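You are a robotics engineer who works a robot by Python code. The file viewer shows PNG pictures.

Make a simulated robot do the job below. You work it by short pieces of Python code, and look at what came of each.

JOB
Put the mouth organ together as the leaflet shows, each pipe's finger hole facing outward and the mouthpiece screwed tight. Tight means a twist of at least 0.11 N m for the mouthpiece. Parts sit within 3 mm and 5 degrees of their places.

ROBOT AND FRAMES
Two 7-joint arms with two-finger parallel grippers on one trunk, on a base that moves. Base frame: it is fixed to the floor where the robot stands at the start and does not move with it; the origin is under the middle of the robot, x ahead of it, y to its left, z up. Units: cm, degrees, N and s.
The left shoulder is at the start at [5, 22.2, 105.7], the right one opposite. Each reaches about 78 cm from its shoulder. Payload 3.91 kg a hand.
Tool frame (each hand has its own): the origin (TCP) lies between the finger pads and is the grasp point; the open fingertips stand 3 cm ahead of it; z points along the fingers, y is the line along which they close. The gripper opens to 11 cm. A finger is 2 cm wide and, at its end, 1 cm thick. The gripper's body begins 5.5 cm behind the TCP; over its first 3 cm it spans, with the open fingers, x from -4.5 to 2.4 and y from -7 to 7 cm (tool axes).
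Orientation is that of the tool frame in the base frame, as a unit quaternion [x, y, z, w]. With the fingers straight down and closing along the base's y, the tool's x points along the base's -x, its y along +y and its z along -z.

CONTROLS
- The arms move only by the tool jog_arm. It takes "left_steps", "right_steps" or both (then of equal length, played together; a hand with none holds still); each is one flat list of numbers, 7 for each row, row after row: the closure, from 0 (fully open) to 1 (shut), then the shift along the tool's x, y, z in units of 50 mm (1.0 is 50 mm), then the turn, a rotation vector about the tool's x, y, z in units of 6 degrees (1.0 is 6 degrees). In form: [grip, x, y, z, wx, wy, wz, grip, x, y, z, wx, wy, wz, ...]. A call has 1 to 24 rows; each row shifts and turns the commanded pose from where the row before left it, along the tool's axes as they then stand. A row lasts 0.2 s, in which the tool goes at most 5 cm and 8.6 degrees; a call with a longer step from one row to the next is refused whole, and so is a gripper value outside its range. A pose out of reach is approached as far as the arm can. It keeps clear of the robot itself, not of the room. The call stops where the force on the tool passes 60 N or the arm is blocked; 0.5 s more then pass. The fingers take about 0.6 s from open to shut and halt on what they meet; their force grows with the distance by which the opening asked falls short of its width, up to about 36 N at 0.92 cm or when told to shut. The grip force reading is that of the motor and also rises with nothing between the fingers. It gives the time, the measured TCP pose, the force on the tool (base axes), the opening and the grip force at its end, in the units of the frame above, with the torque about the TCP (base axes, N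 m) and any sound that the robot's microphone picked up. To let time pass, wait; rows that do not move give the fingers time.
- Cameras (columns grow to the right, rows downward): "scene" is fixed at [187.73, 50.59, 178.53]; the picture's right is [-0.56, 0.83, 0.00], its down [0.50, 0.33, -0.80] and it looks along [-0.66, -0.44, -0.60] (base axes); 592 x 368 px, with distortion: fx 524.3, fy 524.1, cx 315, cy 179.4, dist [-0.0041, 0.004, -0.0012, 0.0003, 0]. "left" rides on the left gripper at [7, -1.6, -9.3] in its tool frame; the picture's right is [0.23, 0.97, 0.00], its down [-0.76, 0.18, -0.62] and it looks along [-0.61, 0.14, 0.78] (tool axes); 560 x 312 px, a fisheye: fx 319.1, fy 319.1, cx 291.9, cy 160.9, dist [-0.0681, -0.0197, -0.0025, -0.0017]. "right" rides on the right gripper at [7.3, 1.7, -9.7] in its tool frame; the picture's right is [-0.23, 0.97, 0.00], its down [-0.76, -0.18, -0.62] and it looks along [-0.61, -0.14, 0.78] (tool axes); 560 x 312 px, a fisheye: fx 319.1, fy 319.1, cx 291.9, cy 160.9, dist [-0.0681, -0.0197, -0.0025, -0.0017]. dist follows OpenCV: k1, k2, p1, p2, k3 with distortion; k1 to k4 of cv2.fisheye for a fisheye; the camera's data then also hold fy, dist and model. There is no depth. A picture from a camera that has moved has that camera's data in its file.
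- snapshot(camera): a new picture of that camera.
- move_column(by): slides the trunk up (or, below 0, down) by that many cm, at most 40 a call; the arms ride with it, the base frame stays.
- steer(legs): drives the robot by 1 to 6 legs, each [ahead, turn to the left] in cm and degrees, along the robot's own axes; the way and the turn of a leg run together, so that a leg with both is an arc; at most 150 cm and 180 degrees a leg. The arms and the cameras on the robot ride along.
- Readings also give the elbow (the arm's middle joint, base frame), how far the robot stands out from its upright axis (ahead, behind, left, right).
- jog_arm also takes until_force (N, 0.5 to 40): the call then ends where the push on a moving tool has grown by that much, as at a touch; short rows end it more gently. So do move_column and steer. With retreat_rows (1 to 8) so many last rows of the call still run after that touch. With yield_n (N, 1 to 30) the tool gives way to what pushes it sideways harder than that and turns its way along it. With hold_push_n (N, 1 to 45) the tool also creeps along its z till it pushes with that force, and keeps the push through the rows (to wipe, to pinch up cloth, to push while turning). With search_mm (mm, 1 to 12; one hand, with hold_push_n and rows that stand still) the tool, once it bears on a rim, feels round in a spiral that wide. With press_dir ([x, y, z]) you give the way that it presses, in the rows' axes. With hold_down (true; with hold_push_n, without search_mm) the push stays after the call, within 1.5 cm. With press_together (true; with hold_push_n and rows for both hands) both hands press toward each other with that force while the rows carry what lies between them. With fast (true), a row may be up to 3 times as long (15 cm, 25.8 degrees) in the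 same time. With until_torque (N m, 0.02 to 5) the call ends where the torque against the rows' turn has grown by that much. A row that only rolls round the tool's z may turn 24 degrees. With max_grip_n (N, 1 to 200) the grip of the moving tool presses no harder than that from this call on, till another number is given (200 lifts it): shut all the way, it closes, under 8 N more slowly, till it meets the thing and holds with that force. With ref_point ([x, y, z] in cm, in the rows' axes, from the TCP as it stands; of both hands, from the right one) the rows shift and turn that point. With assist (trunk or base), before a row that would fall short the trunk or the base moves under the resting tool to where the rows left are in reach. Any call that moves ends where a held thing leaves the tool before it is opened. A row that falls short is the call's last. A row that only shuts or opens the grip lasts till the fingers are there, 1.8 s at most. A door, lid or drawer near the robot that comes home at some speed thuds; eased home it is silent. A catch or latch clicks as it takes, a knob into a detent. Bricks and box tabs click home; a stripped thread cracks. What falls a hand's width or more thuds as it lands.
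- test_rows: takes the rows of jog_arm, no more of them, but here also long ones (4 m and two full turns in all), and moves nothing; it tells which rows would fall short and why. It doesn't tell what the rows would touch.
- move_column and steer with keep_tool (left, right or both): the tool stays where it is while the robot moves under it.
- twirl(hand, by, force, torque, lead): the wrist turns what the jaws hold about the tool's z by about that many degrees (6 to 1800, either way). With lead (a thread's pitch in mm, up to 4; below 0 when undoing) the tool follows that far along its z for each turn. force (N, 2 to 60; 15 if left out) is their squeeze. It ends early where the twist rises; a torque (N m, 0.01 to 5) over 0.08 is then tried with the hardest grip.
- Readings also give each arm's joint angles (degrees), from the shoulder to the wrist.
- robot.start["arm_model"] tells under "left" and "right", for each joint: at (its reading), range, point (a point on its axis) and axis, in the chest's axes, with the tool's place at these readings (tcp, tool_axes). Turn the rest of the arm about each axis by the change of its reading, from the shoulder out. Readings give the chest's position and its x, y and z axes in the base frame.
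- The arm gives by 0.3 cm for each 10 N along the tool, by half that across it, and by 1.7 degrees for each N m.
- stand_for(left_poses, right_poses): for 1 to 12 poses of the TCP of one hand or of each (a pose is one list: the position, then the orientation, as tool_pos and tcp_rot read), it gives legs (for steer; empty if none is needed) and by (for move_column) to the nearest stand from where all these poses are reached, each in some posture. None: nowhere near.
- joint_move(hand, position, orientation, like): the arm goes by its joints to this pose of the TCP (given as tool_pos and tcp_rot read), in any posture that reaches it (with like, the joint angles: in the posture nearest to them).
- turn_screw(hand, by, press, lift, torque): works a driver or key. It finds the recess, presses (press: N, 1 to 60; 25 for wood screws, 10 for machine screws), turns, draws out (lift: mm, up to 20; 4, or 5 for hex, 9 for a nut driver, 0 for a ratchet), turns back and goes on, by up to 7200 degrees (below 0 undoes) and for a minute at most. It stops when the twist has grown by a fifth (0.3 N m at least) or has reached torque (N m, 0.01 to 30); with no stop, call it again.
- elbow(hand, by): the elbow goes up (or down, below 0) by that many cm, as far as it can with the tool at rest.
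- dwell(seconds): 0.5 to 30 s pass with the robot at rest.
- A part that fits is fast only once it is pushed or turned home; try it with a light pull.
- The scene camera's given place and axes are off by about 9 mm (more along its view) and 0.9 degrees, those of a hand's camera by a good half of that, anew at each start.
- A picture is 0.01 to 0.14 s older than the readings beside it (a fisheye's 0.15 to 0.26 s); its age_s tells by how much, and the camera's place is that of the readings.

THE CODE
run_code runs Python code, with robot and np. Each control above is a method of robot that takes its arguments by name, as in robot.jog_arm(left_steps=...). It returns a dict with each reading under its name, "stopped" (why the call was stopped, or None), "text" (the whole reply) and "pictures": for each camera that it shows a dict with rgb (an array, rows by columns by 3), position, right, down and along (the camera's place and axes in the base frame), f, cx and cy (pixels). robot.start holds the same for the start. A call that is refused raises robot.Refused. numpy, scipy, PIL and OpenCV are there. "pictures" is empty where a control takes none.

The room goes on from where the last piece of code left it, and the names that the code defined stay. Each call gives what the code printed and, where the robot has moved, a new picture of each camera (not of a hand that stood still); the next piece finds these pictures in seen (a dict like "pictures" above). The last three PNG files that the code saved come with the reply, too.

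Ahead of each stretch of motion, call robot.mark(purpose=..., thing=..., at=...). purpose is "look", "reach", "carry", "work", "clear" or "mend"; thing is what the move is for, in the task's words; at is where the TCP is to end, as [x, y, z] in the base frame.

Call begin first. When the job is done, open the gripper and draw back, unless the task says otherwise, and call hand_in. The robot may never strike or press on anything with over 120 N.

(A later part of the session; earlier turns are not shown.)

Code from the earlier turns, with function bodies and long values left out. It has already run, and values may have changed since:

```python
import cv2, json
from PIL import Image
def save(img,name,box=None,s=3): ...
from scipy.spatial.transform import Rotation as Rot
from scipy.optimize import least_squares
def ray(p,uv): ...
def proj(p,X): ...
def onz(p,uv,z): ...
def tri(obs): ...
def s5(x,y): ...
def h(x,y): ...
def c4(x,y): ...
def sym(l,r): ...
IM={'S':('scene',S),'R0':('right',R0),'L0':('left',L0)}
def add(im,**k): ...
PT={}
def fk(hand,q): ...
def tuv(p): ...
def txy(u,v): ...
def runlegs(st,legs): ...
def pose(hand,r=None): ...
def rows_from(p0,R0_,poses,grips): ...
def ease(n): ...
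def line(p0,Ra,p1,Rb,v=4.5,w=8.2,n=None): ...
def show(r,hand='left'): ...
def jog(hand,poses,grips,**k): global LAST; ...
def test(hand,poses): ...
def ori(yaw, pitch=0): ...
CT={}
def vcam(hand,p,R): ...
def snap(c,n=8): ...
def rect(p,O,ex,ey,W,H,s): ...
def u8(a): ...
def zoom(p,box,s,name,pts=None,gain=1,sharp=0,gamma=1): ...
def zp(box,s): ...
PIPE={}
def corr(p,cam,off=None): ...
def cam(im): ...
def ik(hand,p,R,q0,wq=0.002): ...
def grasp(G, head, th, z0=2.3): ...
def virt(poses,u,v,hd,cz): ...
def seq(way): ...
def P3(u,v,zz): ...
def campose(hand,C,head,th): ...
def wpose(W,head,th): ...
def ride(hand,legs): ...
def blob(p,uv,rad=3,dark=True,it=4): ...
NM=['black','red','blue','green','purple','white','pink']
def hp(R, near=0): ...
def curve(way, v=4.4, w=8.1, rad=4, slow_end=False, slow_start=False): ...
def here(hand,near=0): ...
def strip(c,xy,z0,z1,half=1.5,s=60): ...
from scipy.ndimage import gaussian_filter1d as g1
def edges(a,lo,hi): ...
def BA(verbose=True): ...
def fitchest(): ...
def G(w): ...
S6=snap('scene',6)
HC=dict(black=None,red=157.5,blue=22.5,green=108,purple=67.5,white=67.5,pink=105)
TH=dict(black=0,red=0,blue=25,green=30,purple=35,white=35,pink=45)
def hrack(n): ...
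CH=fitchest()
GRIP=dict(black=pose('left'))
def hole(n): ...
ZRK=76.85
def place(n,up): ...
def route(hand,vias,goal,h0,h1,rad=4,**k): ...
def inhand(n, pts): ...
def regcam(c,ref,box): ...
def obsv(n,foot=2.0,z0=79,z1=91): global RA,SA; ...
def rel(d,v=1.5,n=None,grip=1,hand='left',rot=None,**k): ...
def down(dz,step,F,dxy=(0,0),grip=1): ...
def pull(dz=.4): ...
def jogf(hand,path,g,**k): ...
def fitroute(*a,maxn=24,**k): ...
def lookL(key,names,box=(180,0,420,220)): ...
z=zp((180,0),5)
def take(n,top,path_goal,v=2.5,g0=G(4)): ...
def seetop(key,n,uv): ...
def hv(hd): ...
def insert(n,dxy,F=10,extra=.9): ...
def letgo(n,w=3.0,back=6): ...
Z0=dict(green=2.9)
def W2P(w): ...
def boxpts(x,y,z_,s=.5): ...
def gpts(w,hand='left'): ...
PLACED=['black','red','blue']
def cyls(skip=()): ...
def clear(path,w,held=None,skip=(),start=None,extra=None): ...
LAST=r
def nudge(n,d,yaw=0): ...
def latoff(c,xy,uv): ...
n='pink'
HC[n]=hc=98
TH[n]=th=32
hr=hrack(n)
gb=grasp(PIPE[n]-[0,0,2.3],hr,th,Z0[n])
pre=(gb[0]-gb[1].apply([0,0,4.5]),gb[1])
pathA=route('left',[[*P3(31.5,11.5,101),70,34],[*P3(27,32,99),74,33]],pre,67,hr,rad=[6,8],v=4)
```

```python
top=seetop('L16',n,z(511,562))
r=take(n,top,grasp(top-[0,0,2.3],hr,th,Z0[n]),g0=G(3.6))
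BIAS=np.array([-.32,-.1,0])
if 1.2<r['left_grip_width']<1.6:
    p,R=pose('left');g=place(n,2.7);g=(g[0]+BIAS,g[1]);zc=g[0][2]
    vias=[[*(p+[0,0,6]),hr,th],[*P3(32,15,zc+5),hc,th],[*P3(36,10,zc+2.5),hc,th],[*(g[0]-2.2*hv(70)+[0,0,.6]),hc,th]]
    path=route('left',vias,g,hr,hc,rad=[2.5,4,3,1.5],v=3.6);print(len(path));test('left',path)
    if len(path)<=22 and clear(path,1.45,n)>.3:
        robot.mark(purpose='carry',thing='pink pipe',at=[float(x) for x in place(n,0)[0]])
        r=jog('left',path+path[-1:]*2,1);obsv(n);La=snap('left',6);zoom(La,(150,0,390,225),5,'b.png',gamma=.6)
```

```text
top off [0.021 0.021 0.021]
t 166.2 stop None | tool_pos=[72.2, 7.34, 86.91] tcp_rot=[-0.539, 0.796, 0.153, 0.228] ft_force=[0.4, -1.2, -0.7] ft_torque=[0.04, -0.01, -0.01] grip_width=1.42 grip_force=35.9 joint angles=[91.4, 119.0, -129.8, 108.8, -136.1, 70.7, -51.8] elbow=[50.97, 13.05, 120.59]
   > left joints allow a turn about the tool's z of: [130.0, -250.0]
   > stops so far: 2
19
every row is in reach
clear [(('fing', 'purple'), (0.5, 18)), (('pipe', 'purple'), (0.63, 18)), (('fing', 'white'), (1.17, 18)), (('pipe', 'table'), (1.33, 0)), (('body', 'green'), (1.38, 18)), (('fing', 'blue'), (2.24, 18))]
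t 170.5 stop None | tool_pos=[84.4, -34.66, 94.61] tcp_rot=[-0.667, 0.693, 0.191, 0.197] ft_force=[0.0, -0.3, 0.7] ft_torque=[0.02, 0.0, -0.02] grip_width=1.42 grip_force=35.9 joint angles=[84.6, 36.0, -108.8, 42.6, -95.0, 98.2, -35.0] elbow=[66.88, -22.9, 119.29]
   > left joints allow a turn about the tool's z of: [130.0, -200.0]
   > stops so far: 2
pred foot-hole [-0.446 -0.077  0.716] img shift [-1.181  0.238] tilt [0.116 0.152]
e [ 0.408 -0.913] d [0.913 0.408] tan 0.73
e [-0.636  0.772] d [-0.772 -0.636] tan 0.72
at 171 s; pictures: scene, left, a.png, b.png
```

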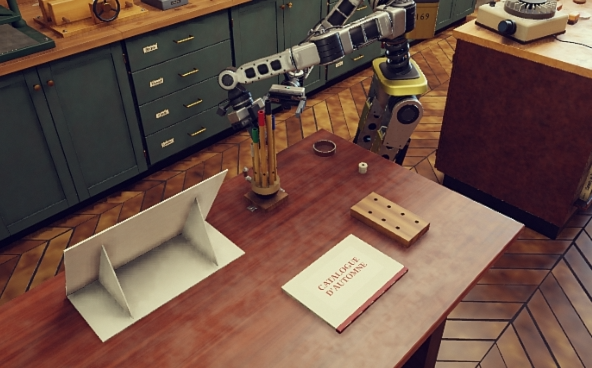

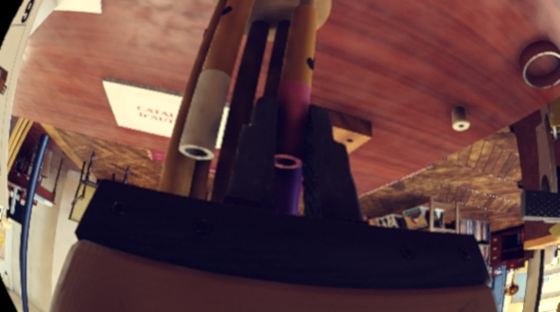

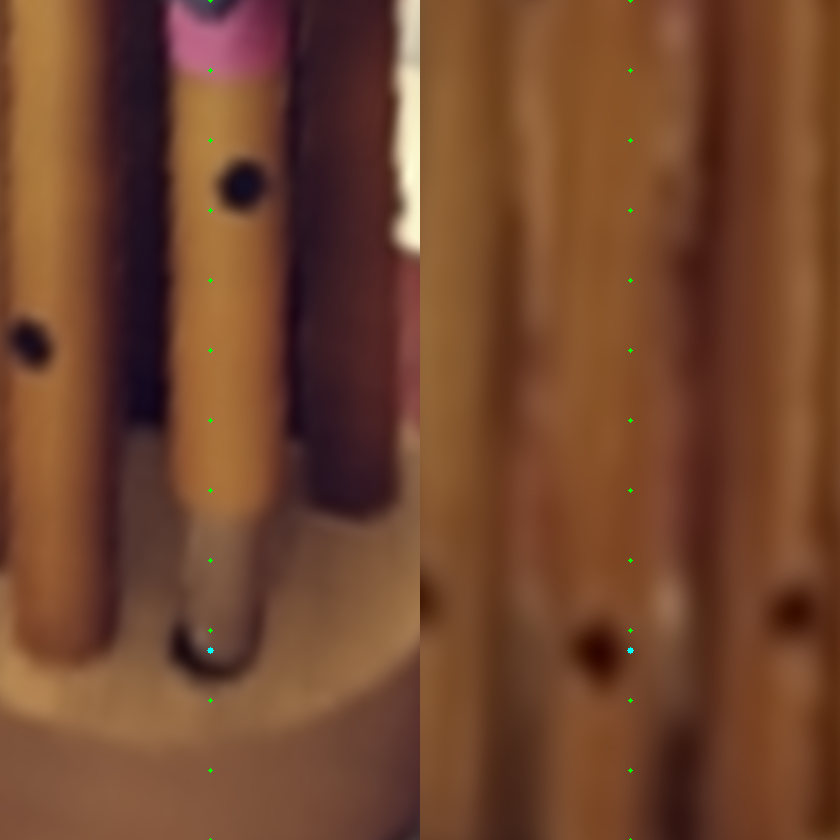

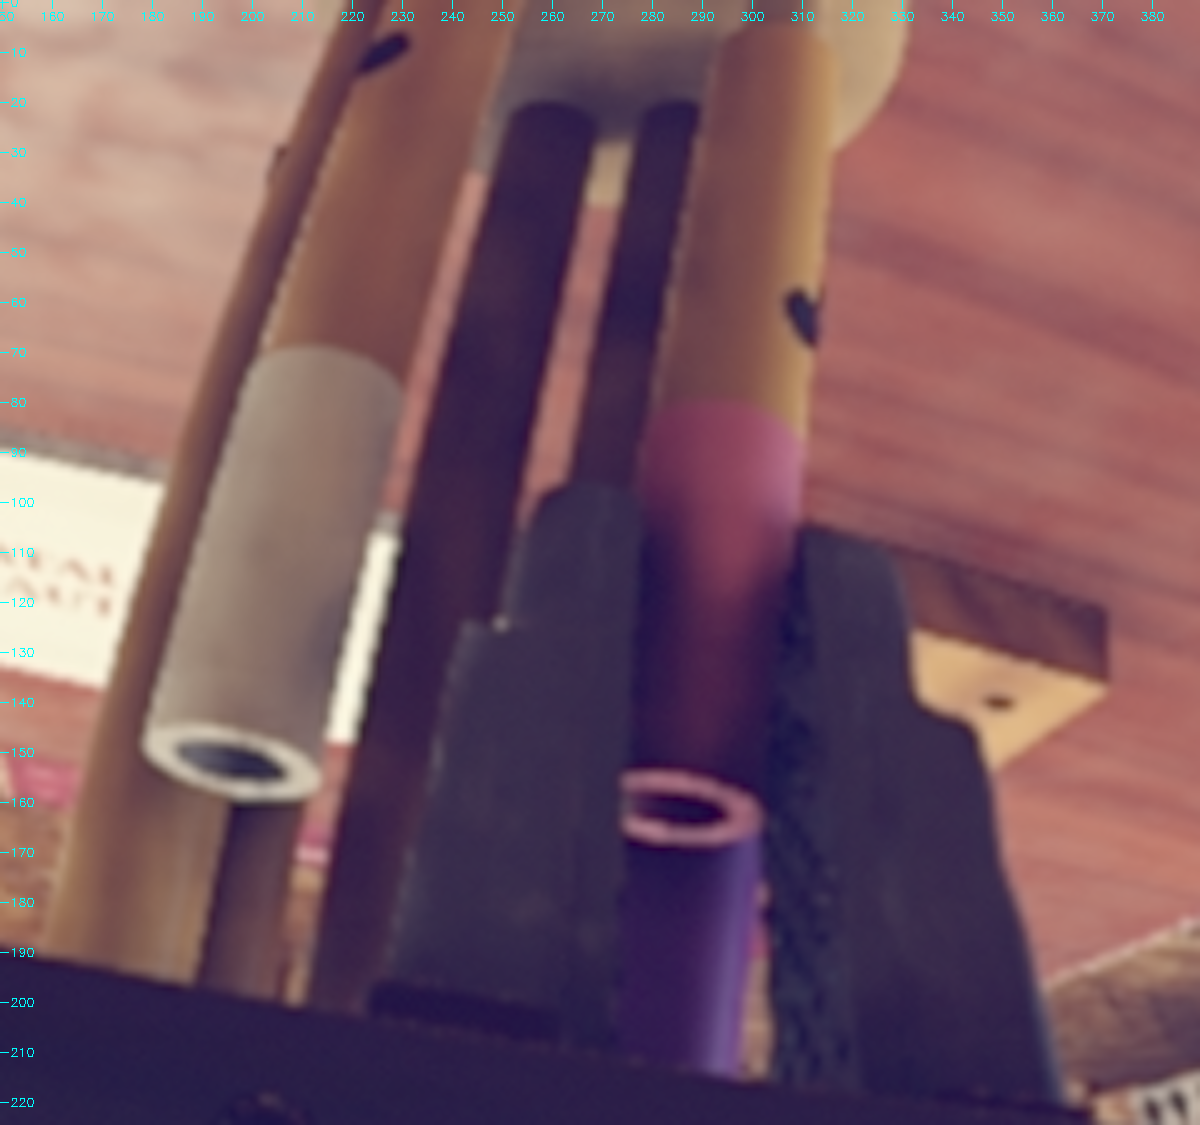

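```python
c=corr(La,'left');zz_=zp((150,0),5)
for k,uv in[('white',zz_(231,761)),('white',zz_(331,375)),('black',zz_(551,125)),('black',zz_(481,450))]: print(k,latoff(c,hole(k),uv))
X=inhand(n,[[*PIPE[n][:2],82.6],[*PIPE[n][:2],77.5]]);print('held',latoff(c,X[0],zz_(725,430)),latoff(c,X[1],zz_(773,75)))
def holeaz(c,xy,zc,name=None):
    a,e,d,D=strip(c,xy,zc-3,zc+3,1.5,100)
    g=a.mean(2);yel=a[...,0]*.5+a[...,1]*.5-a[...,2]
    prof=np.vstack([a[150:240],a[360:500]]).mean(0);gr=np.linalg.norm(np.gradient(prof,axis=0),axis=1)
    print('view az %.1f D %.1f'%((np.degrees(np.arctan2(-d[1],-d[0]))+9.9)%360,D),'edge peaks',[(i,round(gr[i],1)) for i in range(2,298) if gr[i]==gr[max(0,i-8):i+9].max() and gr[i]>1])
    return u8(255*(a.clip(0)/255)**.7)
Image.fromarray(np.hstack([holeaz(c,X[0],88.5),holeaz(RA,hole(n)+[-.2,-.3,0],88.5),holeaz(c,hole('white'),85.8),holeaz(RA,hole('purple'),85.8)])).save('c.png')
```

```text
white (array([-0.979,  0.205]), np.float64(-0.19790828707345867))
white (array([-0.979,  0.205]), np.float64(-0.18955875971695912))
black (array([-0.996,  0.09 ]), np.float64(-0.1504619477363182))
black (array([-0.997,  0.083]), np.float64(-0.2782672367632329))
held (array([-0.996, -0.093]), np.float64(0.08623730361732658)) (array([-0.996, -0.093]), np.float64(0.09831304151810963))
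view az 285.6 D 13.8 edge peaks [(75, np.float32(5.7)), (90, np.float32(2.2)), (117, np.float32(1.7)), (241, np.float32(4.1))]
view az 213.6 D 28.1 edge peaks [(10, np.float32(1.1)), (76, np.float32(6.2)), (238, np.float32(3.9)), (260, np.float32(1.5))]
view az 267.3 D 13.5 edge peaks [(27, np.float32(1.8)), (46, np.float32(1.3)), (58, np.float32(1.4)), (210, np.float32(2.3)), (259, np.float32(3.8))]
view az 218.2 D 28.9 edge peaks [(73, np.float32(2.9)), (198, np.float32(2.2))]
at 171 s; pictures: c.png
```

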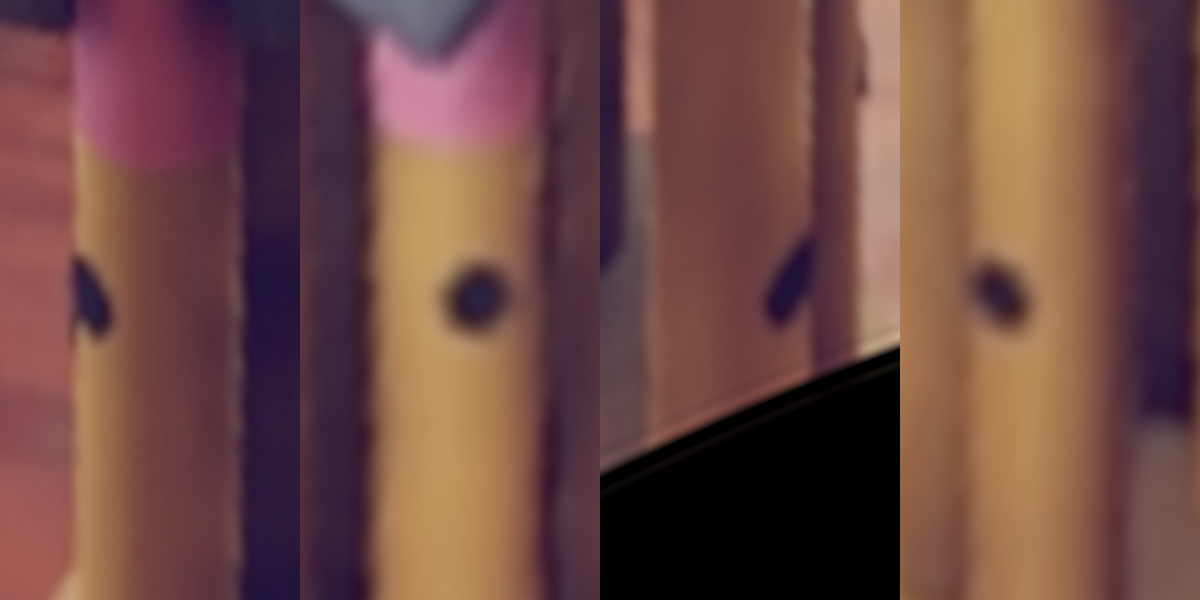

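```python
p,R=pose('left');f=inhand(n,[[*PIPE[n][:2],ZRK-2]])[0];Q=Rot.from_rotvec(np.radians([0,0,-2.6]))
p1=f+[.18,.29,-.1]+Q.apply(p-f);R1=Q*R;p1[2]=p[2]-.1
robot.mark(purpose='work',thing='pink pipe',at=[float(x) for x in place(n,0)[0]])
r=jog('left',[(p1,R1)]+[(p1-[0,0,.3*(i+1)],R1) for i in range(12)],1,until_force=8);obsv(n)
```

```text
t 173.6 stop stopped in row 13 (left hand): the force on the tool changed by as much as was asked; the commanded pose now lies on the row's line, as far along as the tool got | tool_pos=[84.44, -34.49, 91.86] tcp_rot=[-0.654, 0.704, 0.189, 0.204] ft_force=[-0.6, 0.2, 2.6] ft_torque=[0.06, -0.02, 0.02] grip_width=1.42 grip_force=35.8 joint angles=[81.5, 34.7, -109.1, 40.4, -95.8, 94.9, -36.8] elbow=[66.34, -23.4, 117.89]
   > left joints allow a turn about the tool's z of: [130.0, -210.0]
   > stops so far: 2
   > stopped in row 13 (left hand): the force on the tool changed by as much as was asked; the commanded pose now lies on the row's line, as far along as the tool got
pred foot-hole [-0.316  0.181 -2.023] img shift [-1.057  0.068] tilt [-0.062 -0.278]
e [ 0.408 -0.913] d [0.913 0.408] tan 0.73
e [-0.636  0.772] d [-0.772 -0.636] tan 0.72
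at 174 s; pictures: scene, left, a.png
```

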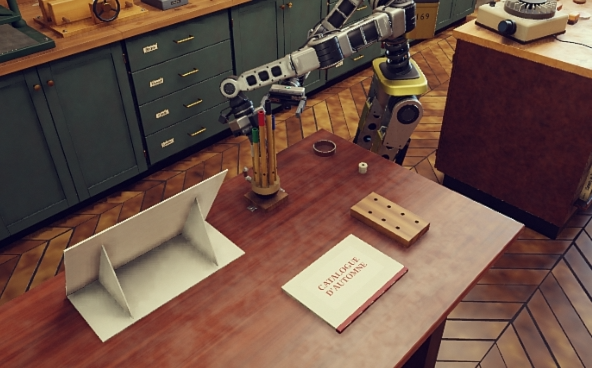

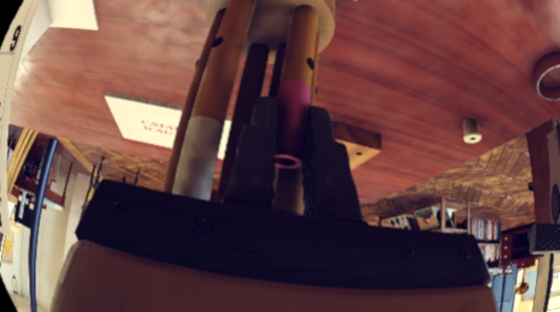

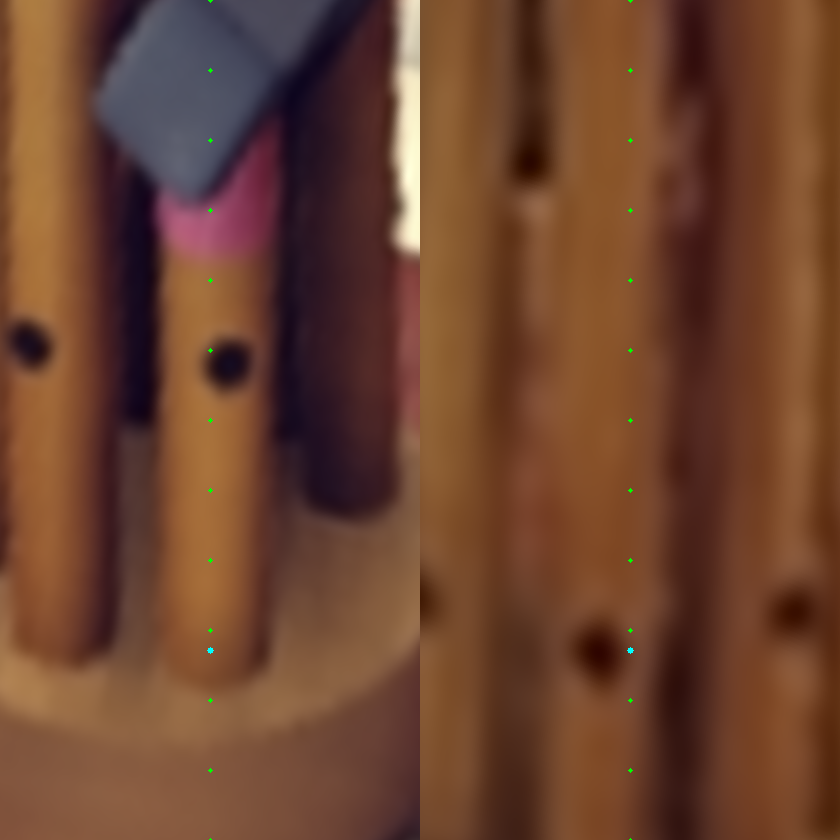

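```python
PLACED.append('pink');r=letgo('pink',w=2.15,back=4.5)
def topview(c,ctr,zz,half=6,s=45):
    return rect(c,np.array([ctr[0]-half,ctr[1]+half,zz]),np.array([1.,0,0]),np.array([0,-1.,0]),2*half,2*half,s)
ims=[]
for k in('R0','R4','L11'):
    a=topview(cam(k),PT['ring'],75.5);ims.append(a)
    g=a.mean(2);pts=[]
    for t in np.radians(np.arange(0,360,10)):
        rr=np.arange(3,5,.02);v=cv2.remap(g,(269.5+45*rr*np.cos(t)).astype(np.float32)[None],(269.5-45*rr*np.sin(t)).astype(np.float32)[None],cv2.INTER_LINEAR)[0];q=rr[v.argmax()];pts.append([q*np.cos(t),q*np.sin(t)])
    pts=np.array(pts);s=least_squares(lambda x:np.linalg.norm(pts-x[:2],axis=1)-x[2],[0,0,4],loss='soft_l1',f_scale=.05);print(k,s.x[:2]+PT['ring'][:2],s.x[2])
Image.fromarray(u8(np.hstack(ims))).save('b.png')
Image.fromarray(u8(np.hstack([strip(cam(k),PT['ring'],69,80,6,45)[0] for k in('S2','L15','L11')]))).save('c.png')
obsv('pink',z1=95)
```

```text
t 174.9 stop None | tool_pos=[84.28, -36.75, 95.66] tcp_rot=[-0.654, 0.704, 0.188, 0.203] ft_force=[-0.3, 0.4, 0.6] ft_torque=[0.01, -0.01, -0.01] grip_width=2.11 grip_force=0.0 joint angles=[85.1, 31.6, -108.5, 37.6, -95.6, 99.4, -38.1] elbow=[65.98, -24.97, 119.45]
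   > left joints allow a turn about the tool's z of: [130.0, -210.0]
   > stops so far: 2
R0 [ 53.285 -31.54 ] 3.9116233896690638
R4 [ 53.412 -31.35 ] 3.8850638802629787
L11 [ 53.328 -32.522] 3.9436414798205406
pred foot-hole [-0.477 -2.112  1.773] img shift [-1.298  0.269] tilt [-0.056 -0.123]
e [ 0.408 -0.913] d [0.913 0.408] tan 0.73
e [-0.636  0.772] d [-0.772 -0.636] tan 0.72
at 175 s; pictures: scene, left, b.png, c.png, a.png
```

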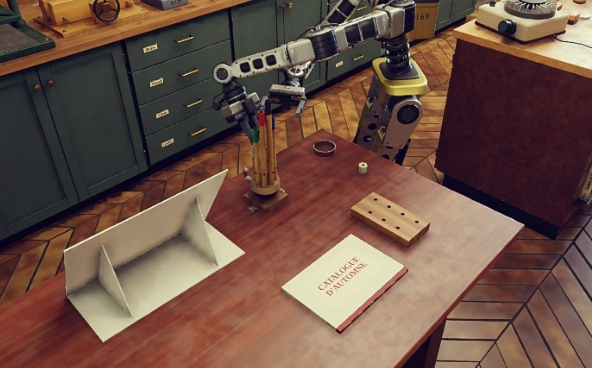

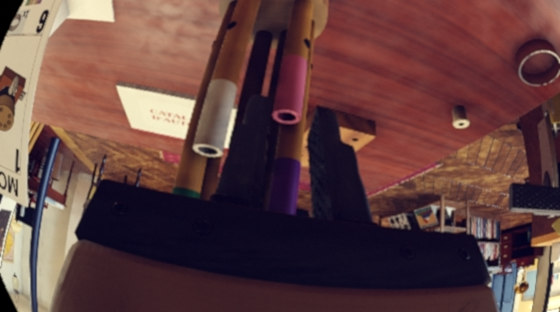

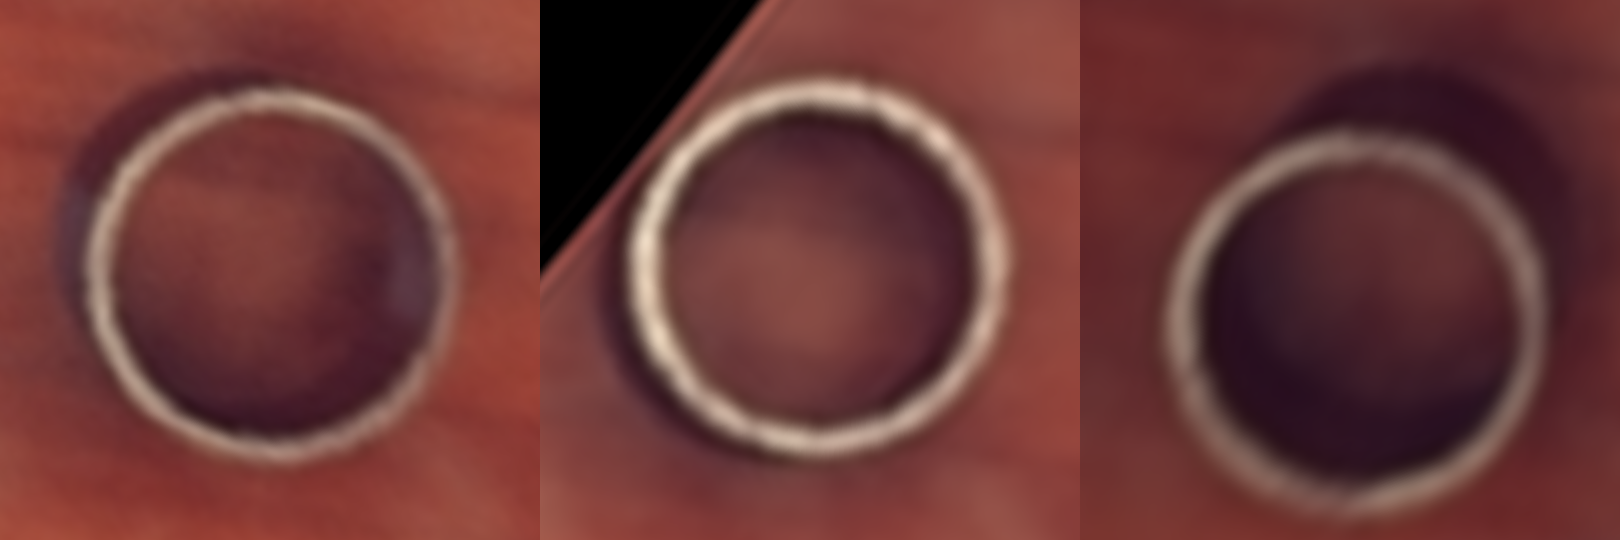

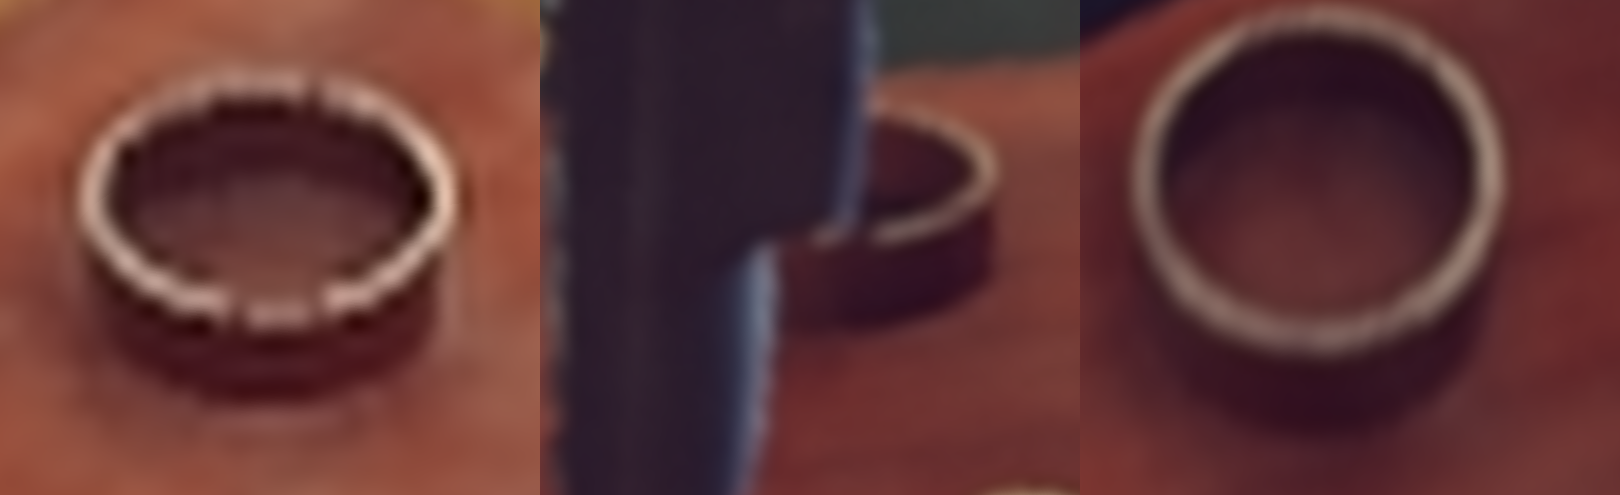

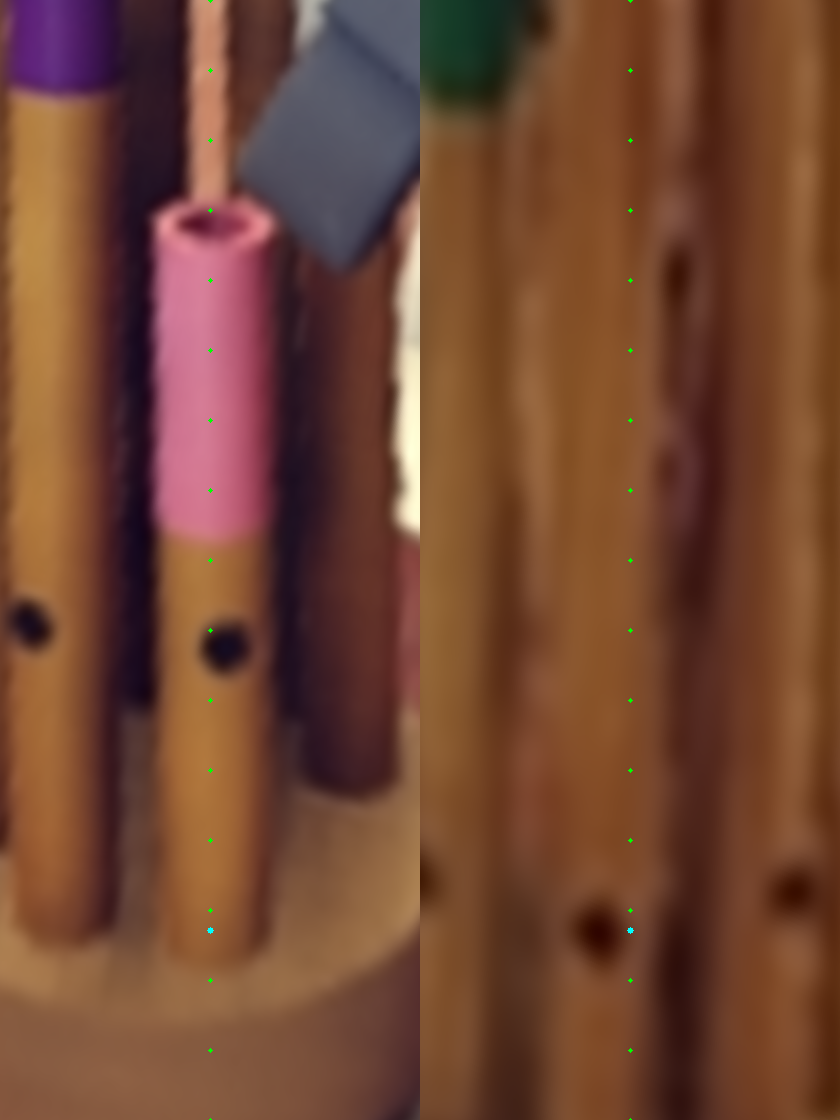

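```python
RC=np.array([53.3,-31.4,75.65])
def rgrasp(Gp,hd): return grasp(Gp,hd,-50,2.0)
qR=campose('right',P3(14,-16,99),-146,-94);print(tuv(qR[0]),qR[0][2],proj(vcam('right',*qR),[PT['h_black'],PT['h_black']+[0,0,14],PT['neck']]).round().ravel())
pathR=route('right',[],qR,-149,-146,v=4);print(len(pathR));test('right',pathR)
gb=rgrasp(RC,115);pre=(gb[0]+[0,0,5]-gb[1].apply([0,0,2]),gb[1])
pathA=route('left',[[*P3(35,9.5,97),97,27],[*P3(20,15,90),105,-15]],pre,95,115,rad=[3,10],v=4);print(len(pathA));test('left',pathA)
CC=np.r_[CH[:2],0]
hi=rgrasp(CC+[0,0,113.5],240);lo=rgrasp(CC+[0,0,83.2],240)
test('left',pathA[2::3]+[pre,gb,(gb[0]+[0,0,6],gb[1]),rgrasp(P3(25,14,97),160),rgrasp(P3(36,15,113),205),hi,lo])
clear([lo],8.1,start=hi)
```

```text
[21.431 -8.968] 92.36036713695711 [246. 100. 220.  17. 310. 109.]
5
every row is in reach
14
left hand would fall short: row 11 (row 11: joint 5 at its end (1 is at the shoulder); short by 0.8 cm and 2.0 degrees; another posture of the arm reaches the last pose; with assist the robot looks for a place from which the rows are in reach)
left hand would fall short: row 4, 8, 9, 10, 11 (row 4: joint 5 at its end (1 is at the shoulder); short by 3.4 cm and 10.0 degrees; another posture of the arm reaches the last pose; with assist the robot looks for a place from which the rows are in reach)
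clear [(('cam', 'purple'), (0.0, 0)), (('back', 'rhand'), (0.14, 0)), (('fing', 'blue'), (0.57, 0)), (('fing', 'white'), (0.57, 0)), (('body', 'pink'), (0.73, 0)), (('fing', 'green'), (0.86, 0))]
at 175 s; pictures: scene
```

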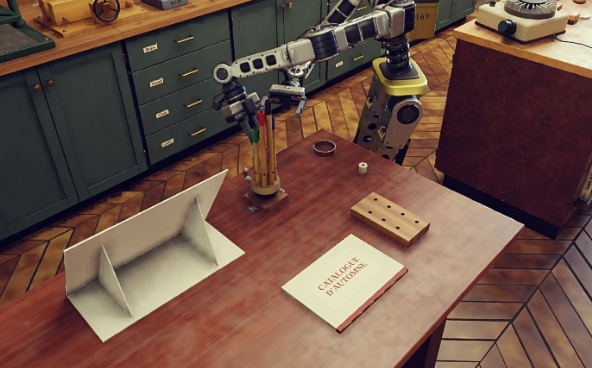

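```python
p6,R6=np.array([79.16,9.98,110.24]),Rot.from_quat([0.769,-0.64,0,0.002])
z6=zp((370,30),7);Sc=cam('S');yv=R6.apply([0,1,0])
for uv in[(45,377),(78,420),(135,383),(98,322),(112,365)]:
    v=ray(Sc,z6(*uv))
    print([R6.inv().apply(Sc['position']+v*((p6+yy*yv-Sc['position'])@yv)/(v@yv)-p6).round(1).tolist() for yy in(-3,-1.8,-.6)])
p,R=pose('left');Sn=snap('scene',6)
box=[[x,y,zz] for x in(5.8,10.3) for y in(-3.8,.2) for zz in(-13.2,-8.6)]
zoom(S6,(365,55,440,110),14,'a.png',pts=proj(Sc,p6+R6.apply(box)),gamma=.7)
def rgrasp(Gp,hd,th=55): return grasp(Gp,hd,-th,2.1)
hi=rgrasp(CC+[0,0,113.5],240);lo=rgrasp(CC+[0,0,83.2],240)
for dz in(0,10):
  for hd in(90,225,245,270):
    gb=rgrasp(RC,hd);pre=(gb[0]+[0,0,6],gb[1])
    pa=route('left',[[*P3(34,10,98),97,27],[*P3(22,14,93),(95+hd)/2,-8]],pre,95,hd,rad=[3,10],v=8,w=16)
    s=pa+[gb,pre,rgrasp(P3(30,14,110),(hd+240)/2),hi,lo]
    print(dz,hd,len(pa),end=' ');test('left',[(a+[0,0,dz],b) for a,b in s])
```

```text
[[9.2, -3.0, -11.6], [9.5, -1.8, -11.0], [9.9, -0.6, -10.4]]
[[7.9, -3.0, -10.3], [8.2, -1.8, -9.7], [8.5, -0.6, -9.0]]
[[6.1, -3.0, -12.1], [6.4, -1.8, -11.5], [6.7, -0.6, -10.8]]
[[7.6, -3.0, -14.0], [7.9, -1.8, -13.4], [8.2, -0.6, -12.8]]
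[[6.9, -3.0, -12.6], [7.2, -1.8, -11.9], [7.5, -0.6, -11.3]]
0 90 8 left hand would fall short: row 11, 12 (row 11: joint 4 at its end (1 is at the shoulder); short by 16.5 cm and 37.0 degrees; another posture of the arm reaches the last pose; with assist the robot looks for a place from which the rows are in reach)
0 225 13 left hand would fall short: row 12, 13, 14, 15, 16 (row 12: joint 6, 7 at its end (1 is at the shoulder); short by 2.0 cm and 10.0 degrees; the last pose is in reach with the trunk moved by -5.0 cm; with assist the robot looks for a place from which the rows are in reach)
0 245 14 left hand would fall short: row 12, 13, 14, 15, 16, 17, 18, 19 (row 12: joint 6, 7 at its end (1 is at the shoulder); short by 1.3 cm and 7.0 degrees; another posture of the arm reaches the last pose; with assist the robot looks for a place from which the rows are in reach)
0 270 15 left hand would fall short: row 12, 13, 14, 15, 16, 17, 18, 19, 20 (row 12: joint 6, 7 at its end (1 is at the shoulder); short by 0.8 cm and 5.0 degrees; the last pose is in reach with the trunk moved by -5.0 cm; with assist the robot looks for a place from which the rows are in reach)
10 90 8 left hand would fall short: row 11, 12, 13 (row 11: joint 4 at its end (1 is at the shoulder); short by 27.6 cm and 62.0 degrees; another posture of the arm reaches the last pose; with assist the robot looks for a place from which the rows are in reach)
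10 225 13 left hand would fall short: row 9, 11, 12, 13, 14, 15, 16 (row 9: joint 4 at its end (1 is at the shoulder); short by 0.8 cm and 4.0 degrees; another posture of the arm reaches the last pose; with assist the robot looks for a place from which the rows are in reach)
10 245 14 left hand would fall short: row 12, 13, 14, 15, 16, 17 (row 12: joint 6, 7 at its end (1 is at the shoulder); short by 2.5 cm and 14.0 degrees; another posture of the arm reaches the last pose; with assist the robot looks for a place from which the rows are in reach)
10 270 15 left hand would fall short: row 12, 13, 14, 15, 16, 17, 18 (row 12: joint 6, 7 at its end (1 is at the shoulder); short by 1.8 cm and 11.0 degrees; another posture of the arm reaches the last pose; with assist the robot looks for a place from which the rows are in reach)
at 175 s; pictures: scene, a.png
```

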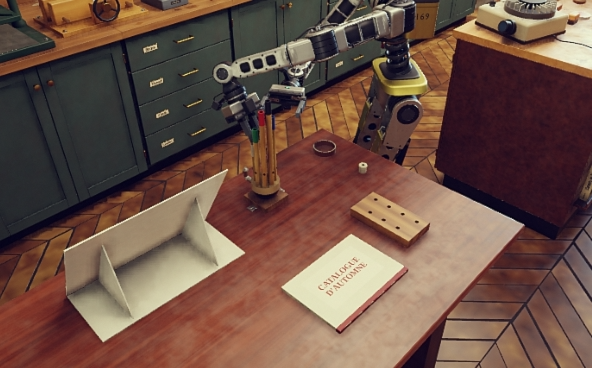

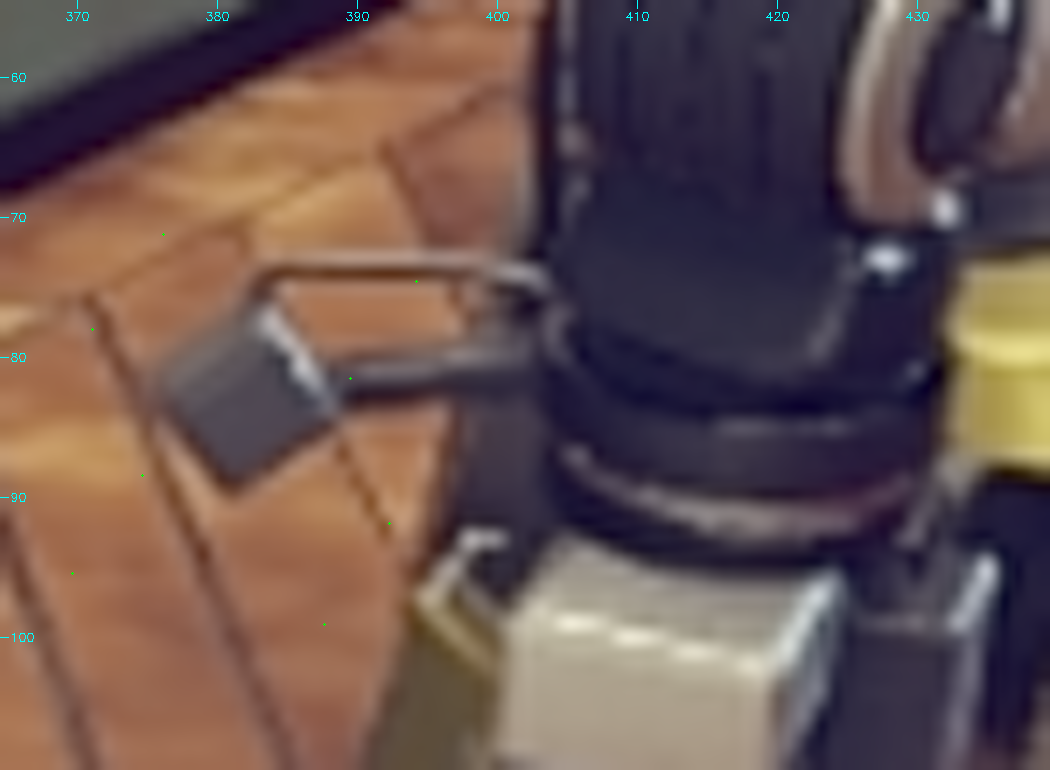

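```python
Rc=Rot.from_euler('z',LAST['robot x, y, heading'][2],degrees=True);pc=np.array(LAST['chest position'])
def ikw(pose_,q0,dz=0): return ik('left',Rc.inv().apply(pose_[0]+[0,0,dz]-pc),Rc.inv()*pose_[1],np.array(q0,float),wq=np.array([.02,.02,.02,.002,.002,.002,.002]))
def track(poses,q=None,dz=0,pr=True):
    q=np.array(LAST['left_joint angles']) if q is None else q
    for P_ in poses:
        q,e=ikw(P_,q,dz)
        if pr: print('  ',np.r_[tuv(P_[0]),P_[0][2]].round(),q.round(),round(e,1))
    return q
for hd in(100,150):
    gb=rgrasp(RC,hd,50);pre=(gb[0]+[0,0,6],gb[1]);hi=rgrasp(CC+[0,0,113.5],235,50);lo=rgrasp(CC+[0,0,83.2],235,50)
    pa=route('left',[[*P3(34,10,97),97,27],[*P3(22,14,88),(95+hd)/2,-15]],pre,95,hd,rad=[3,10],v=8,w=16)
    s=pa+[gb,pre,rgrasp(P3(25,12,86),hd+20,50),rgrasp(P3(32,13,100),170,50),rgrasp(P3(36,15,113),200,50),hi,lo]
    print(hd,len(pa));test('left',s);track(s)
```

```text
100 8
left hand would fall short: row 12 (row 12: joint 5 at its end (1 is at the shoulder); short by 5.2 cm and 17.0 degrees; another posture of the arm reaches the last pose; with assist the robot looks for a place from which the rows are in reach)
   [40. 11. 96.] [  88.   38. -108.   54.  -94.  100.  -28.] 0.0
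   [34. 10. 97.] [  90.   47. -108.   76.  -92.   99.  -14.] 0.0
   [29. 12. 94.] [  90.   61. -109.   98.  -93.   82.   -5.] 0.0
   [25. 13. 90.] [  88.   73. -113.  113. -101.   64.    0.] 0.0
   [21. 13. 88.] [  82.   82. -119.  123. -115.   42.    7.] 0.0
   [16. 13. 85.] [  74.   85. -126.  127. -154.   22.   37.] 0.0
   [12. 13. 84.] [ -31.   74.  -25.  126. -164.   16.   29.] 0.8
   [11. 13. 83.] [ -43.   63.  -14.  125. -164.   11.   18.] 0.1
   [11. 13. 77.] [ -36.   53.  -21.  112. -134.    8.  -19.] 0.0
   [11. 13. 83.] [ -44.   63.  -13.  125. -161.   11.   15.] 0.0
   [24. 13. 87.] [ -39.   69.   -2.  121. -161.   19.   39.] 0.0
   [ 30.  13. 101.] [   2.   63.  -12.  136. -164.   88.   72.] 0.2
   [ 34.  14. 114.] [  76.   68.  -65.  122. -139.  115.   95.] 0.6
   [ 43.  15. 115.] [ 104.   51. -103.   80. -126.  115.  113.] 0.1
   [43. 15. 85.] [  73.   37. -114.   57. -126.   83.  134.] 0.0
150 9
left hand would fall short: row 7, 8, 9, 10, 11, 12, 13, 14 (row 7: joint 5 at its end (1 is at the shoulder); short by 3.2 cm and 11.0 degrees; another posture of the arm reaches the last pose; with assist the robot looks for a place from which the rows are in reach)
   [40. 11. 96.] [  88.   38. -108.   54.  -94.  100.  -28.] 0.0
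   [34. 10. 97.] [  90.   47. -107.   76.  -91.   99.  -13.] 0.0
   [30. 11. 94.] [  91.   59. -109.   94.  -91.   85.    1.] 0.0
   [26. 13. 91.] [  89.   70. -112.  109.  -99.   68.   15.] 0.0
   [22. 13. 89.] [  84.   78. -116.  122. -118.   54.   36.] 0.0
   [18. 13. 87.] [  77.   79. -123.  132. -154.   48.   71.] 0.0
   [14. 13. 85.] [ -36.    4.   11.  135. -164.   63.   -7.] 1.6
   [11. 12. 84.] [ -45.  -23.   13.  133. -164.   41.  -30.] 1.3
   [10. 12. 83.] [ -50.  -23.    9.  130. -164.   29.  -28.] 1.6
   [10. 12. 77.] [ -45.  -23.   10.  117. -164.   21.  -30.] 0.5
   [10. 12. 83.] [ -50.  -23.    9.  130. -164.   29.  -28.] 1.6
   [23. 12. 87.] [ -20.  -23.   32.  127. -164.   48.  -21.] 6.6
   [ 30.  13. 101.] [   0.   59.   -8.  135. -164.   89.   67.] 0.5
   [ 34.  14. 114.] [  76.   68.  -65.  122. -139.  115.   95.] 0.7
   [ 43.  15. 115.] [ 104.   51. -103.   80. -126.  115.  113.] 0.1
   [43. 15. 85.] [  73.   37. -114.   57. -126.   83.  134.] 0.0
at 175 s; pictures: scene
```

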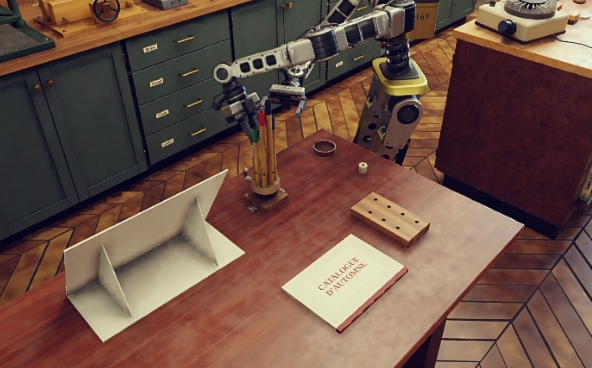

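```python
_g=gpts
def gpts(w,hand='left'):
    d=_g(w,hand);sg=-1 if hand=='left' else 1
    M=np.array([CT[hand][k] for k in('right','down','along')])
    d['cam']=np.array([8.1,sg*1.8,-11.3])+boxpts((-1.4,1.4),(-1.4,1.4),(-1.4,1.4))@M;return d
for hd in(85,95):
    gb=rgrasp(RC,hd);pre=(gb[0]+[0,0,4]-gb[1].apply([0,0,1.5]),gb[1]);hi=rgrasp(CC+[0,0,112.6],125);lo=rgrasp(CC+[0,0,83.0],125)
    pathA=route('left',[[*P3(36,9.8,99),93,30],[*P3(33.5,13,102),90,20],[*P3(31,26,101),90,-5],[*P3(17,24,85),hd,-45]],pre,95,hd,rad=[3,3,5,6],v=4);print(hd,len(pathA));test('left',pathA);clear(pathA[:8],2.1);clear(pathA[8:],10.5,start=pathA[7])
    s=[gb,(gb[0]+[0,0,4],gb[1]),rgrasp(P3(24,24,85),hd),rgrasp(P3(34,27,101),100),rgrasp(P3(37,24,113),112),hi,lo]
    test('left',pathA[1::2]+s)
ringpts=lambda g,C: g[1].inv().apply(np.array([[C[0]+4.05*np.cos(t),C[1]+4.05*np.sin(t),zz] for t in np.arange(0,6.28,.15) for zz in(73.85,75.85)])-g[0])
clear(s[1:-1],8.1,start=gb,extra=ringpts(gb,RC));clear([lo],8.1,start=hi)
```

```text
85 17
left hand would fall short: row 15 (row 15: joint 7 at its end (1 is at the shoulder); short by 0.6 cm and 1.0 degrees; another posture of the arm reaches the last pose; with assist the robot looks for a place from which the rows are in reach)
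clear [(('fing', 'pink'), (1.94, 0)), (('fing', 'white'), (1.95, 0)), (('fing', 'purple'), (2.55, 0)), (('body', 'black'), (3.59, 4)), (('fing', 'green'), (3.74, 0)), (('body', 'blue'), (3.76, 5))]
clear [(('fing', 'table'), (5.37, 8)), (('body', 'table'), (7.38, 8)), (('body', 'blue'), (7.85, 0)), (('fing', 'blue'), (8.15, 0)), (('back', 'blue'), (8.49, 0)), (('back', 'table'), (8.86, 8))]
left hand would fall short: row 8, 15 (row 8: joint 7 at its end (1 is at the shoulder); short by 3.2 cm and 3.0 degrees; another posture of the arm reaches the last pose; with assist the robot looks for a place from which the rows are in reach)
95 17
left hand would fall short: row 15, 16, 17 (row 15: joint 3, 7 at its end (1 is at the shoulder); short by 3.9 cm and 3.0 degrees; another posture of the arm reaches the last pose; with assist the robot looks for a place from which the rows are in reach)
clear [(('fing', 'pink'), (1.94, 0)), (('fing', 'white'), (1.96, 0)), (('fing', 'purple'), (2.55, 0)), (('body', 'black'), (3.59, 4)), (('fing', 'green'), (3.74, 0)), (('body', 'blue'), (3.76, 5))]
clear [(('fing', 'table'), (5.37, 8)), (('body', 'table'), (7.38, 8)), (('body', 'blue'), (8.04, 0)), (('fing', 'blue'), (8.33, 0)), (('back', 'blue'), (8.66, 0)), (('back', 'table'), (8.86, 8))]
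left hand would fall short: row 8, 9, 10, 11 (row 8: joint 3, 7 at its end (1 is at the shoulder); short by 6.8 cm and 6.0 degrees; another posture of the arm reaches the last pose; with assist the robot looks for a place from which the rows are in reach)
clear [(('extra', 'black'), (1.05, 4)), (('extra', 'table'), (1.41, 0)), (('fing', 'table'), (1.87, 0)), (('fing', 'black'), (1.92, 4)), (('body', 'table'), (3.88, 0)), (('extra', 'red'), (3.98, 4))]
clear [(('fing', 'red'), (0.52, 0)), (('fing', 'pink'), (0.52, 0)), (('fing', 'purple'), (0.97, 0)), (('fing', 'green'), (0.99, 0)), (('cam', 'blue'), (1.15, 0)), (('body', 'blue'), (1.32, 0))]
at 175 s; pictures: scene
```

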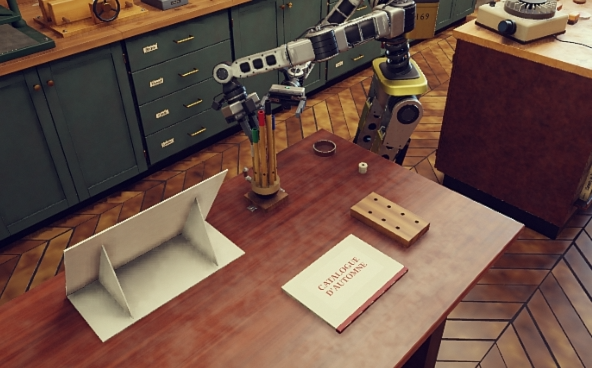

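```python
for hd in(55,65,75):
    gb=rgrasp(RC,hd);pre=(gb[0]+[0,0,4]-gb[1].apply([0,0,1.5]),gb[1]);hi=rgrasp(CC+[0,0,112.6],120);lo=rgrasp(CC+[0,0,83.0],120)
    pathA=route('left',[[*P3(36,9.8,99),93,30],[*P3(33.5,13,101),88,20],[*P3(31,25,98),75,-10],[*P3(20,21,84),hd,-45]],pre,95,hd,rad=[3,3,5,6],v=4);print(hd,len(pathA));test('left',pathA);clear(pathA[:8],2.1);clear(pathA[8:]+[gb],10.5,start=pathA[7])
    s=[gb,(gb[0]+[0,0,4],gb[1]),rgrasp(P3(26,22,85),hd),rgrasp(P3(34,26,101),90),rgrasp(P3(36,24,114),105),hi,lo]
    test('left',pathA+s)
    if hd==65: track(pathA[1::2]+s)
```

```text
55 17
every row is in reach
clear [(('fing', 'pink'), (1.95, 0)), (('fing', 'white'), (1.96, 0)), (('body', 'blue'), (2.52, 5)), (('fing', 'purple'), (2.55, 0)), (('body', 'black'), (3.51, 5)), (('back', 'black'), (3.55, 5))]
clear [(('fing', 'table'), (0.51, 9)), (('body', 'table'), (2.52, 9)), (('back', 'table'), (4.0, 9)), (('cam', 'rhand'), (4.87, 9)), (('back', 'rhand'), (5.04, 8)), (('body', 'blue'), (5.16, 0))]
every row is in reach
65 17
every row is in reach
clear [(('fing', 'pink'), (1.94, 0)), (('fing', 'white'), (1.95, 0)), (('body', 'blue'), (2.53, 5)), (('fing', 'purple'), (2.55, 0)), (('body', 'black'), (3.5, 5)), (('back', 'black'), (3.57, 5))]
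clear [(('fing', 'table'), (0.51, 9)), (('body', 'table'), (2.52, 9)), (('back', 'table'), (4.0, 9)), (('body', 'blue'), (4.95, 0)), (('fing', 'blue'), (5.15, 0)), (('back', 'blue'), (5.44, 0))]
every row is in reach
   [39. 10. 98.] [  89.   40. -107.   59.  -95.  102.  -27.] 0.0
   [ 34.  13. 101.] [  95.   57. -105.   89.  -94.   99.  -20.] 0.0
   [ 32.  18. 100.] [  97.   76. -105.  102.  -94.   88.  -30.] 0.0
   [31. 23. 98.] [  96.   92. -106.  107.  -88.   76.  -49.] 0.0
   [27. 24. 93.] [  90.   98. -112.  108.  -76.   60.  -66.] 0.0
   [23. 22. 88.] [  82.   95. -121.  105.  -53.   43.  -93.] 0.0
   [18. 19. 84.] [  73.   86. -129.  102.  -20.   34. -126.] 0.0
   [13. 15. 82.] [  68.   78. -131.  105.    4.   28. -148.] 0.0
   [12. 13. 77.] [  60.   65. -133.   96.   28.   29. -169.] 0.0
   [12. 13. 81.] [  65.   73. -131.  104.   14.   25. -157.] 0.0
   [27. 24. 86.] [  73.   83. -126.   77.   -7.   61. -135.] 0.0
   [ 34.  28. 102.] [  85.  105. -104.   88.  -28.   62.  -94.] 0.0
   [ 36.  26. 115.] [ 96. 110. -86.  99. -49.  62. -53.] 0.0
   [ 43.  18. 114.] [ 94.  95. -89.  95. -67.  44. -29.] 0.0
   [43. 18. 84.] [  60.   73. -110.   70.   35.   23. -132.] 0.0
75 16
every row is in reach
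clear [(('fing', 'pink'), (1.95, 0)), (('fing', 'white'), (1.98, 0)), (('body', 'blue'), (2.52, 5)), (('fing', 'purple'), (2.55, 0)), (('body', 'black'), (3.5, 4)), (('back', 'black'), (3.6, 4))]
clear [(('fing', 'table'), (0.51, 8)), (('body', 'table'), (2.52, 8)), (('back', 'table'), (4.0, 8)), (('body', 'blue'), (5.96, 0)), (('back', 'blue'), (6.1, 0)), (('fing', 'blue'), (6.12, 0))]
every row is in reach
at 175 s; pictures: scene
```

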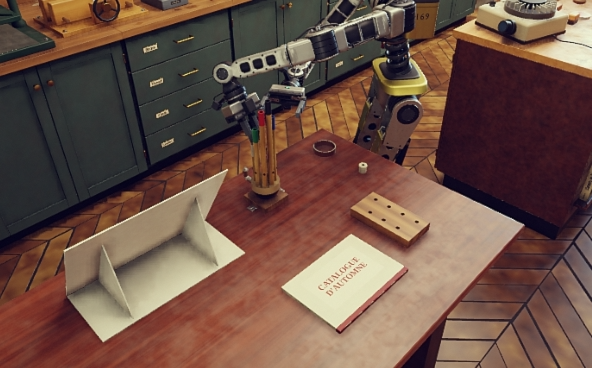

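```python
hd=66;gb=rgrasp(RC,hd);pre=(gb[0]+[0,0,3.5]-gb[1].apply([0,0,1.5]),gb[1])
pathA=route('left',[[*P3(36,9.8,99),93,30],[*P3(33,13,101),88,20],[*P3(30.5,25,98),75,-10],[*P3(20,21,84),hd,-45]],pre,95,hd,rad=[3,3,5,6],v=4);test('left',pathA)
N_=len(pathA);gs=[G(2.15)]*5+list(np.linspace(G(3),0,6))+[0]*(N_-9)
robot.mark(purpose='reach',thing='ring',at=[float(x) for x in gb[0]])
r=jog('left',pathA+pathA[-1:]*2,gs)
IM['L17']=('left',snap('left',8))
def fitring(c,ctr,zz,name='a.png',angs=np.arange(0,360,6)):
    a=topview(c,ctr,zz,6,70);g=a.mean(2);g=g-cv2.GaussianBlur(g,(0,0),25);pts=[]
    for t in np.radians(angs):
        rr=np.arange(3.2,4.6,.01);v=cv2.remap(g,(419.5+70*rr*np.cos(t)).astype(np.float32)[None],(419.5-70*rr*np.sin(t)).astype(np.float32)[None],cv2.INTER_LINEAR)[0];q=rr[g1(v,8).argmax()];pts.append([q*np.cos(t),q*np.sin(t)])
    pts=np.array(pts);s=least_squares(lambda x:np.linalg.norm(pts-x[:2],axis=1)-x[2],[0,0,3.9],loss='cauchy',f_scale=.04);a=u8(a).copy()
    for t in np.arange(0,6.28,.1): cv2.circle(a,(int(420+70*(s.x[0]+s.x[2]*np.cos(t))),int(420-70*(s.x[1]+s.x[2]*np.sin(t)))),1,(0,255,0),-1)
    Image.fromarray(a).save(name);print('ring',s.x[:2]+ctr[:2],s.x[2]);return s.x[:2]+ctr[:2],s.x[2]
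fitring(cam('L17'),RC,75.85)
```

```text
every row is in reach
t 178.8 stop None | tool_pos=[55.12, -28.97, 81.24] tcp_rot=[-0.417, 0.782, -0.216, -0.41] ft_force=[0.5, -0.4, 0.1] ft_torque=[0.0, 0.0, -0.04] grip_width=10.98 grip_force=0.0 joint angles=[57.0, 76.6, -120.8, 104.0, 4.9, 26.9, -149.1] elbow=[64.98, -1.06, 116.42]
   > left joints allow a turn about the tool's z of: [30.0, -330.0]
   > stops so far: 2
ring [ 52.868 -31.393] 3.88402849695657
at 179 s; pictures: scene, left, a.png
```

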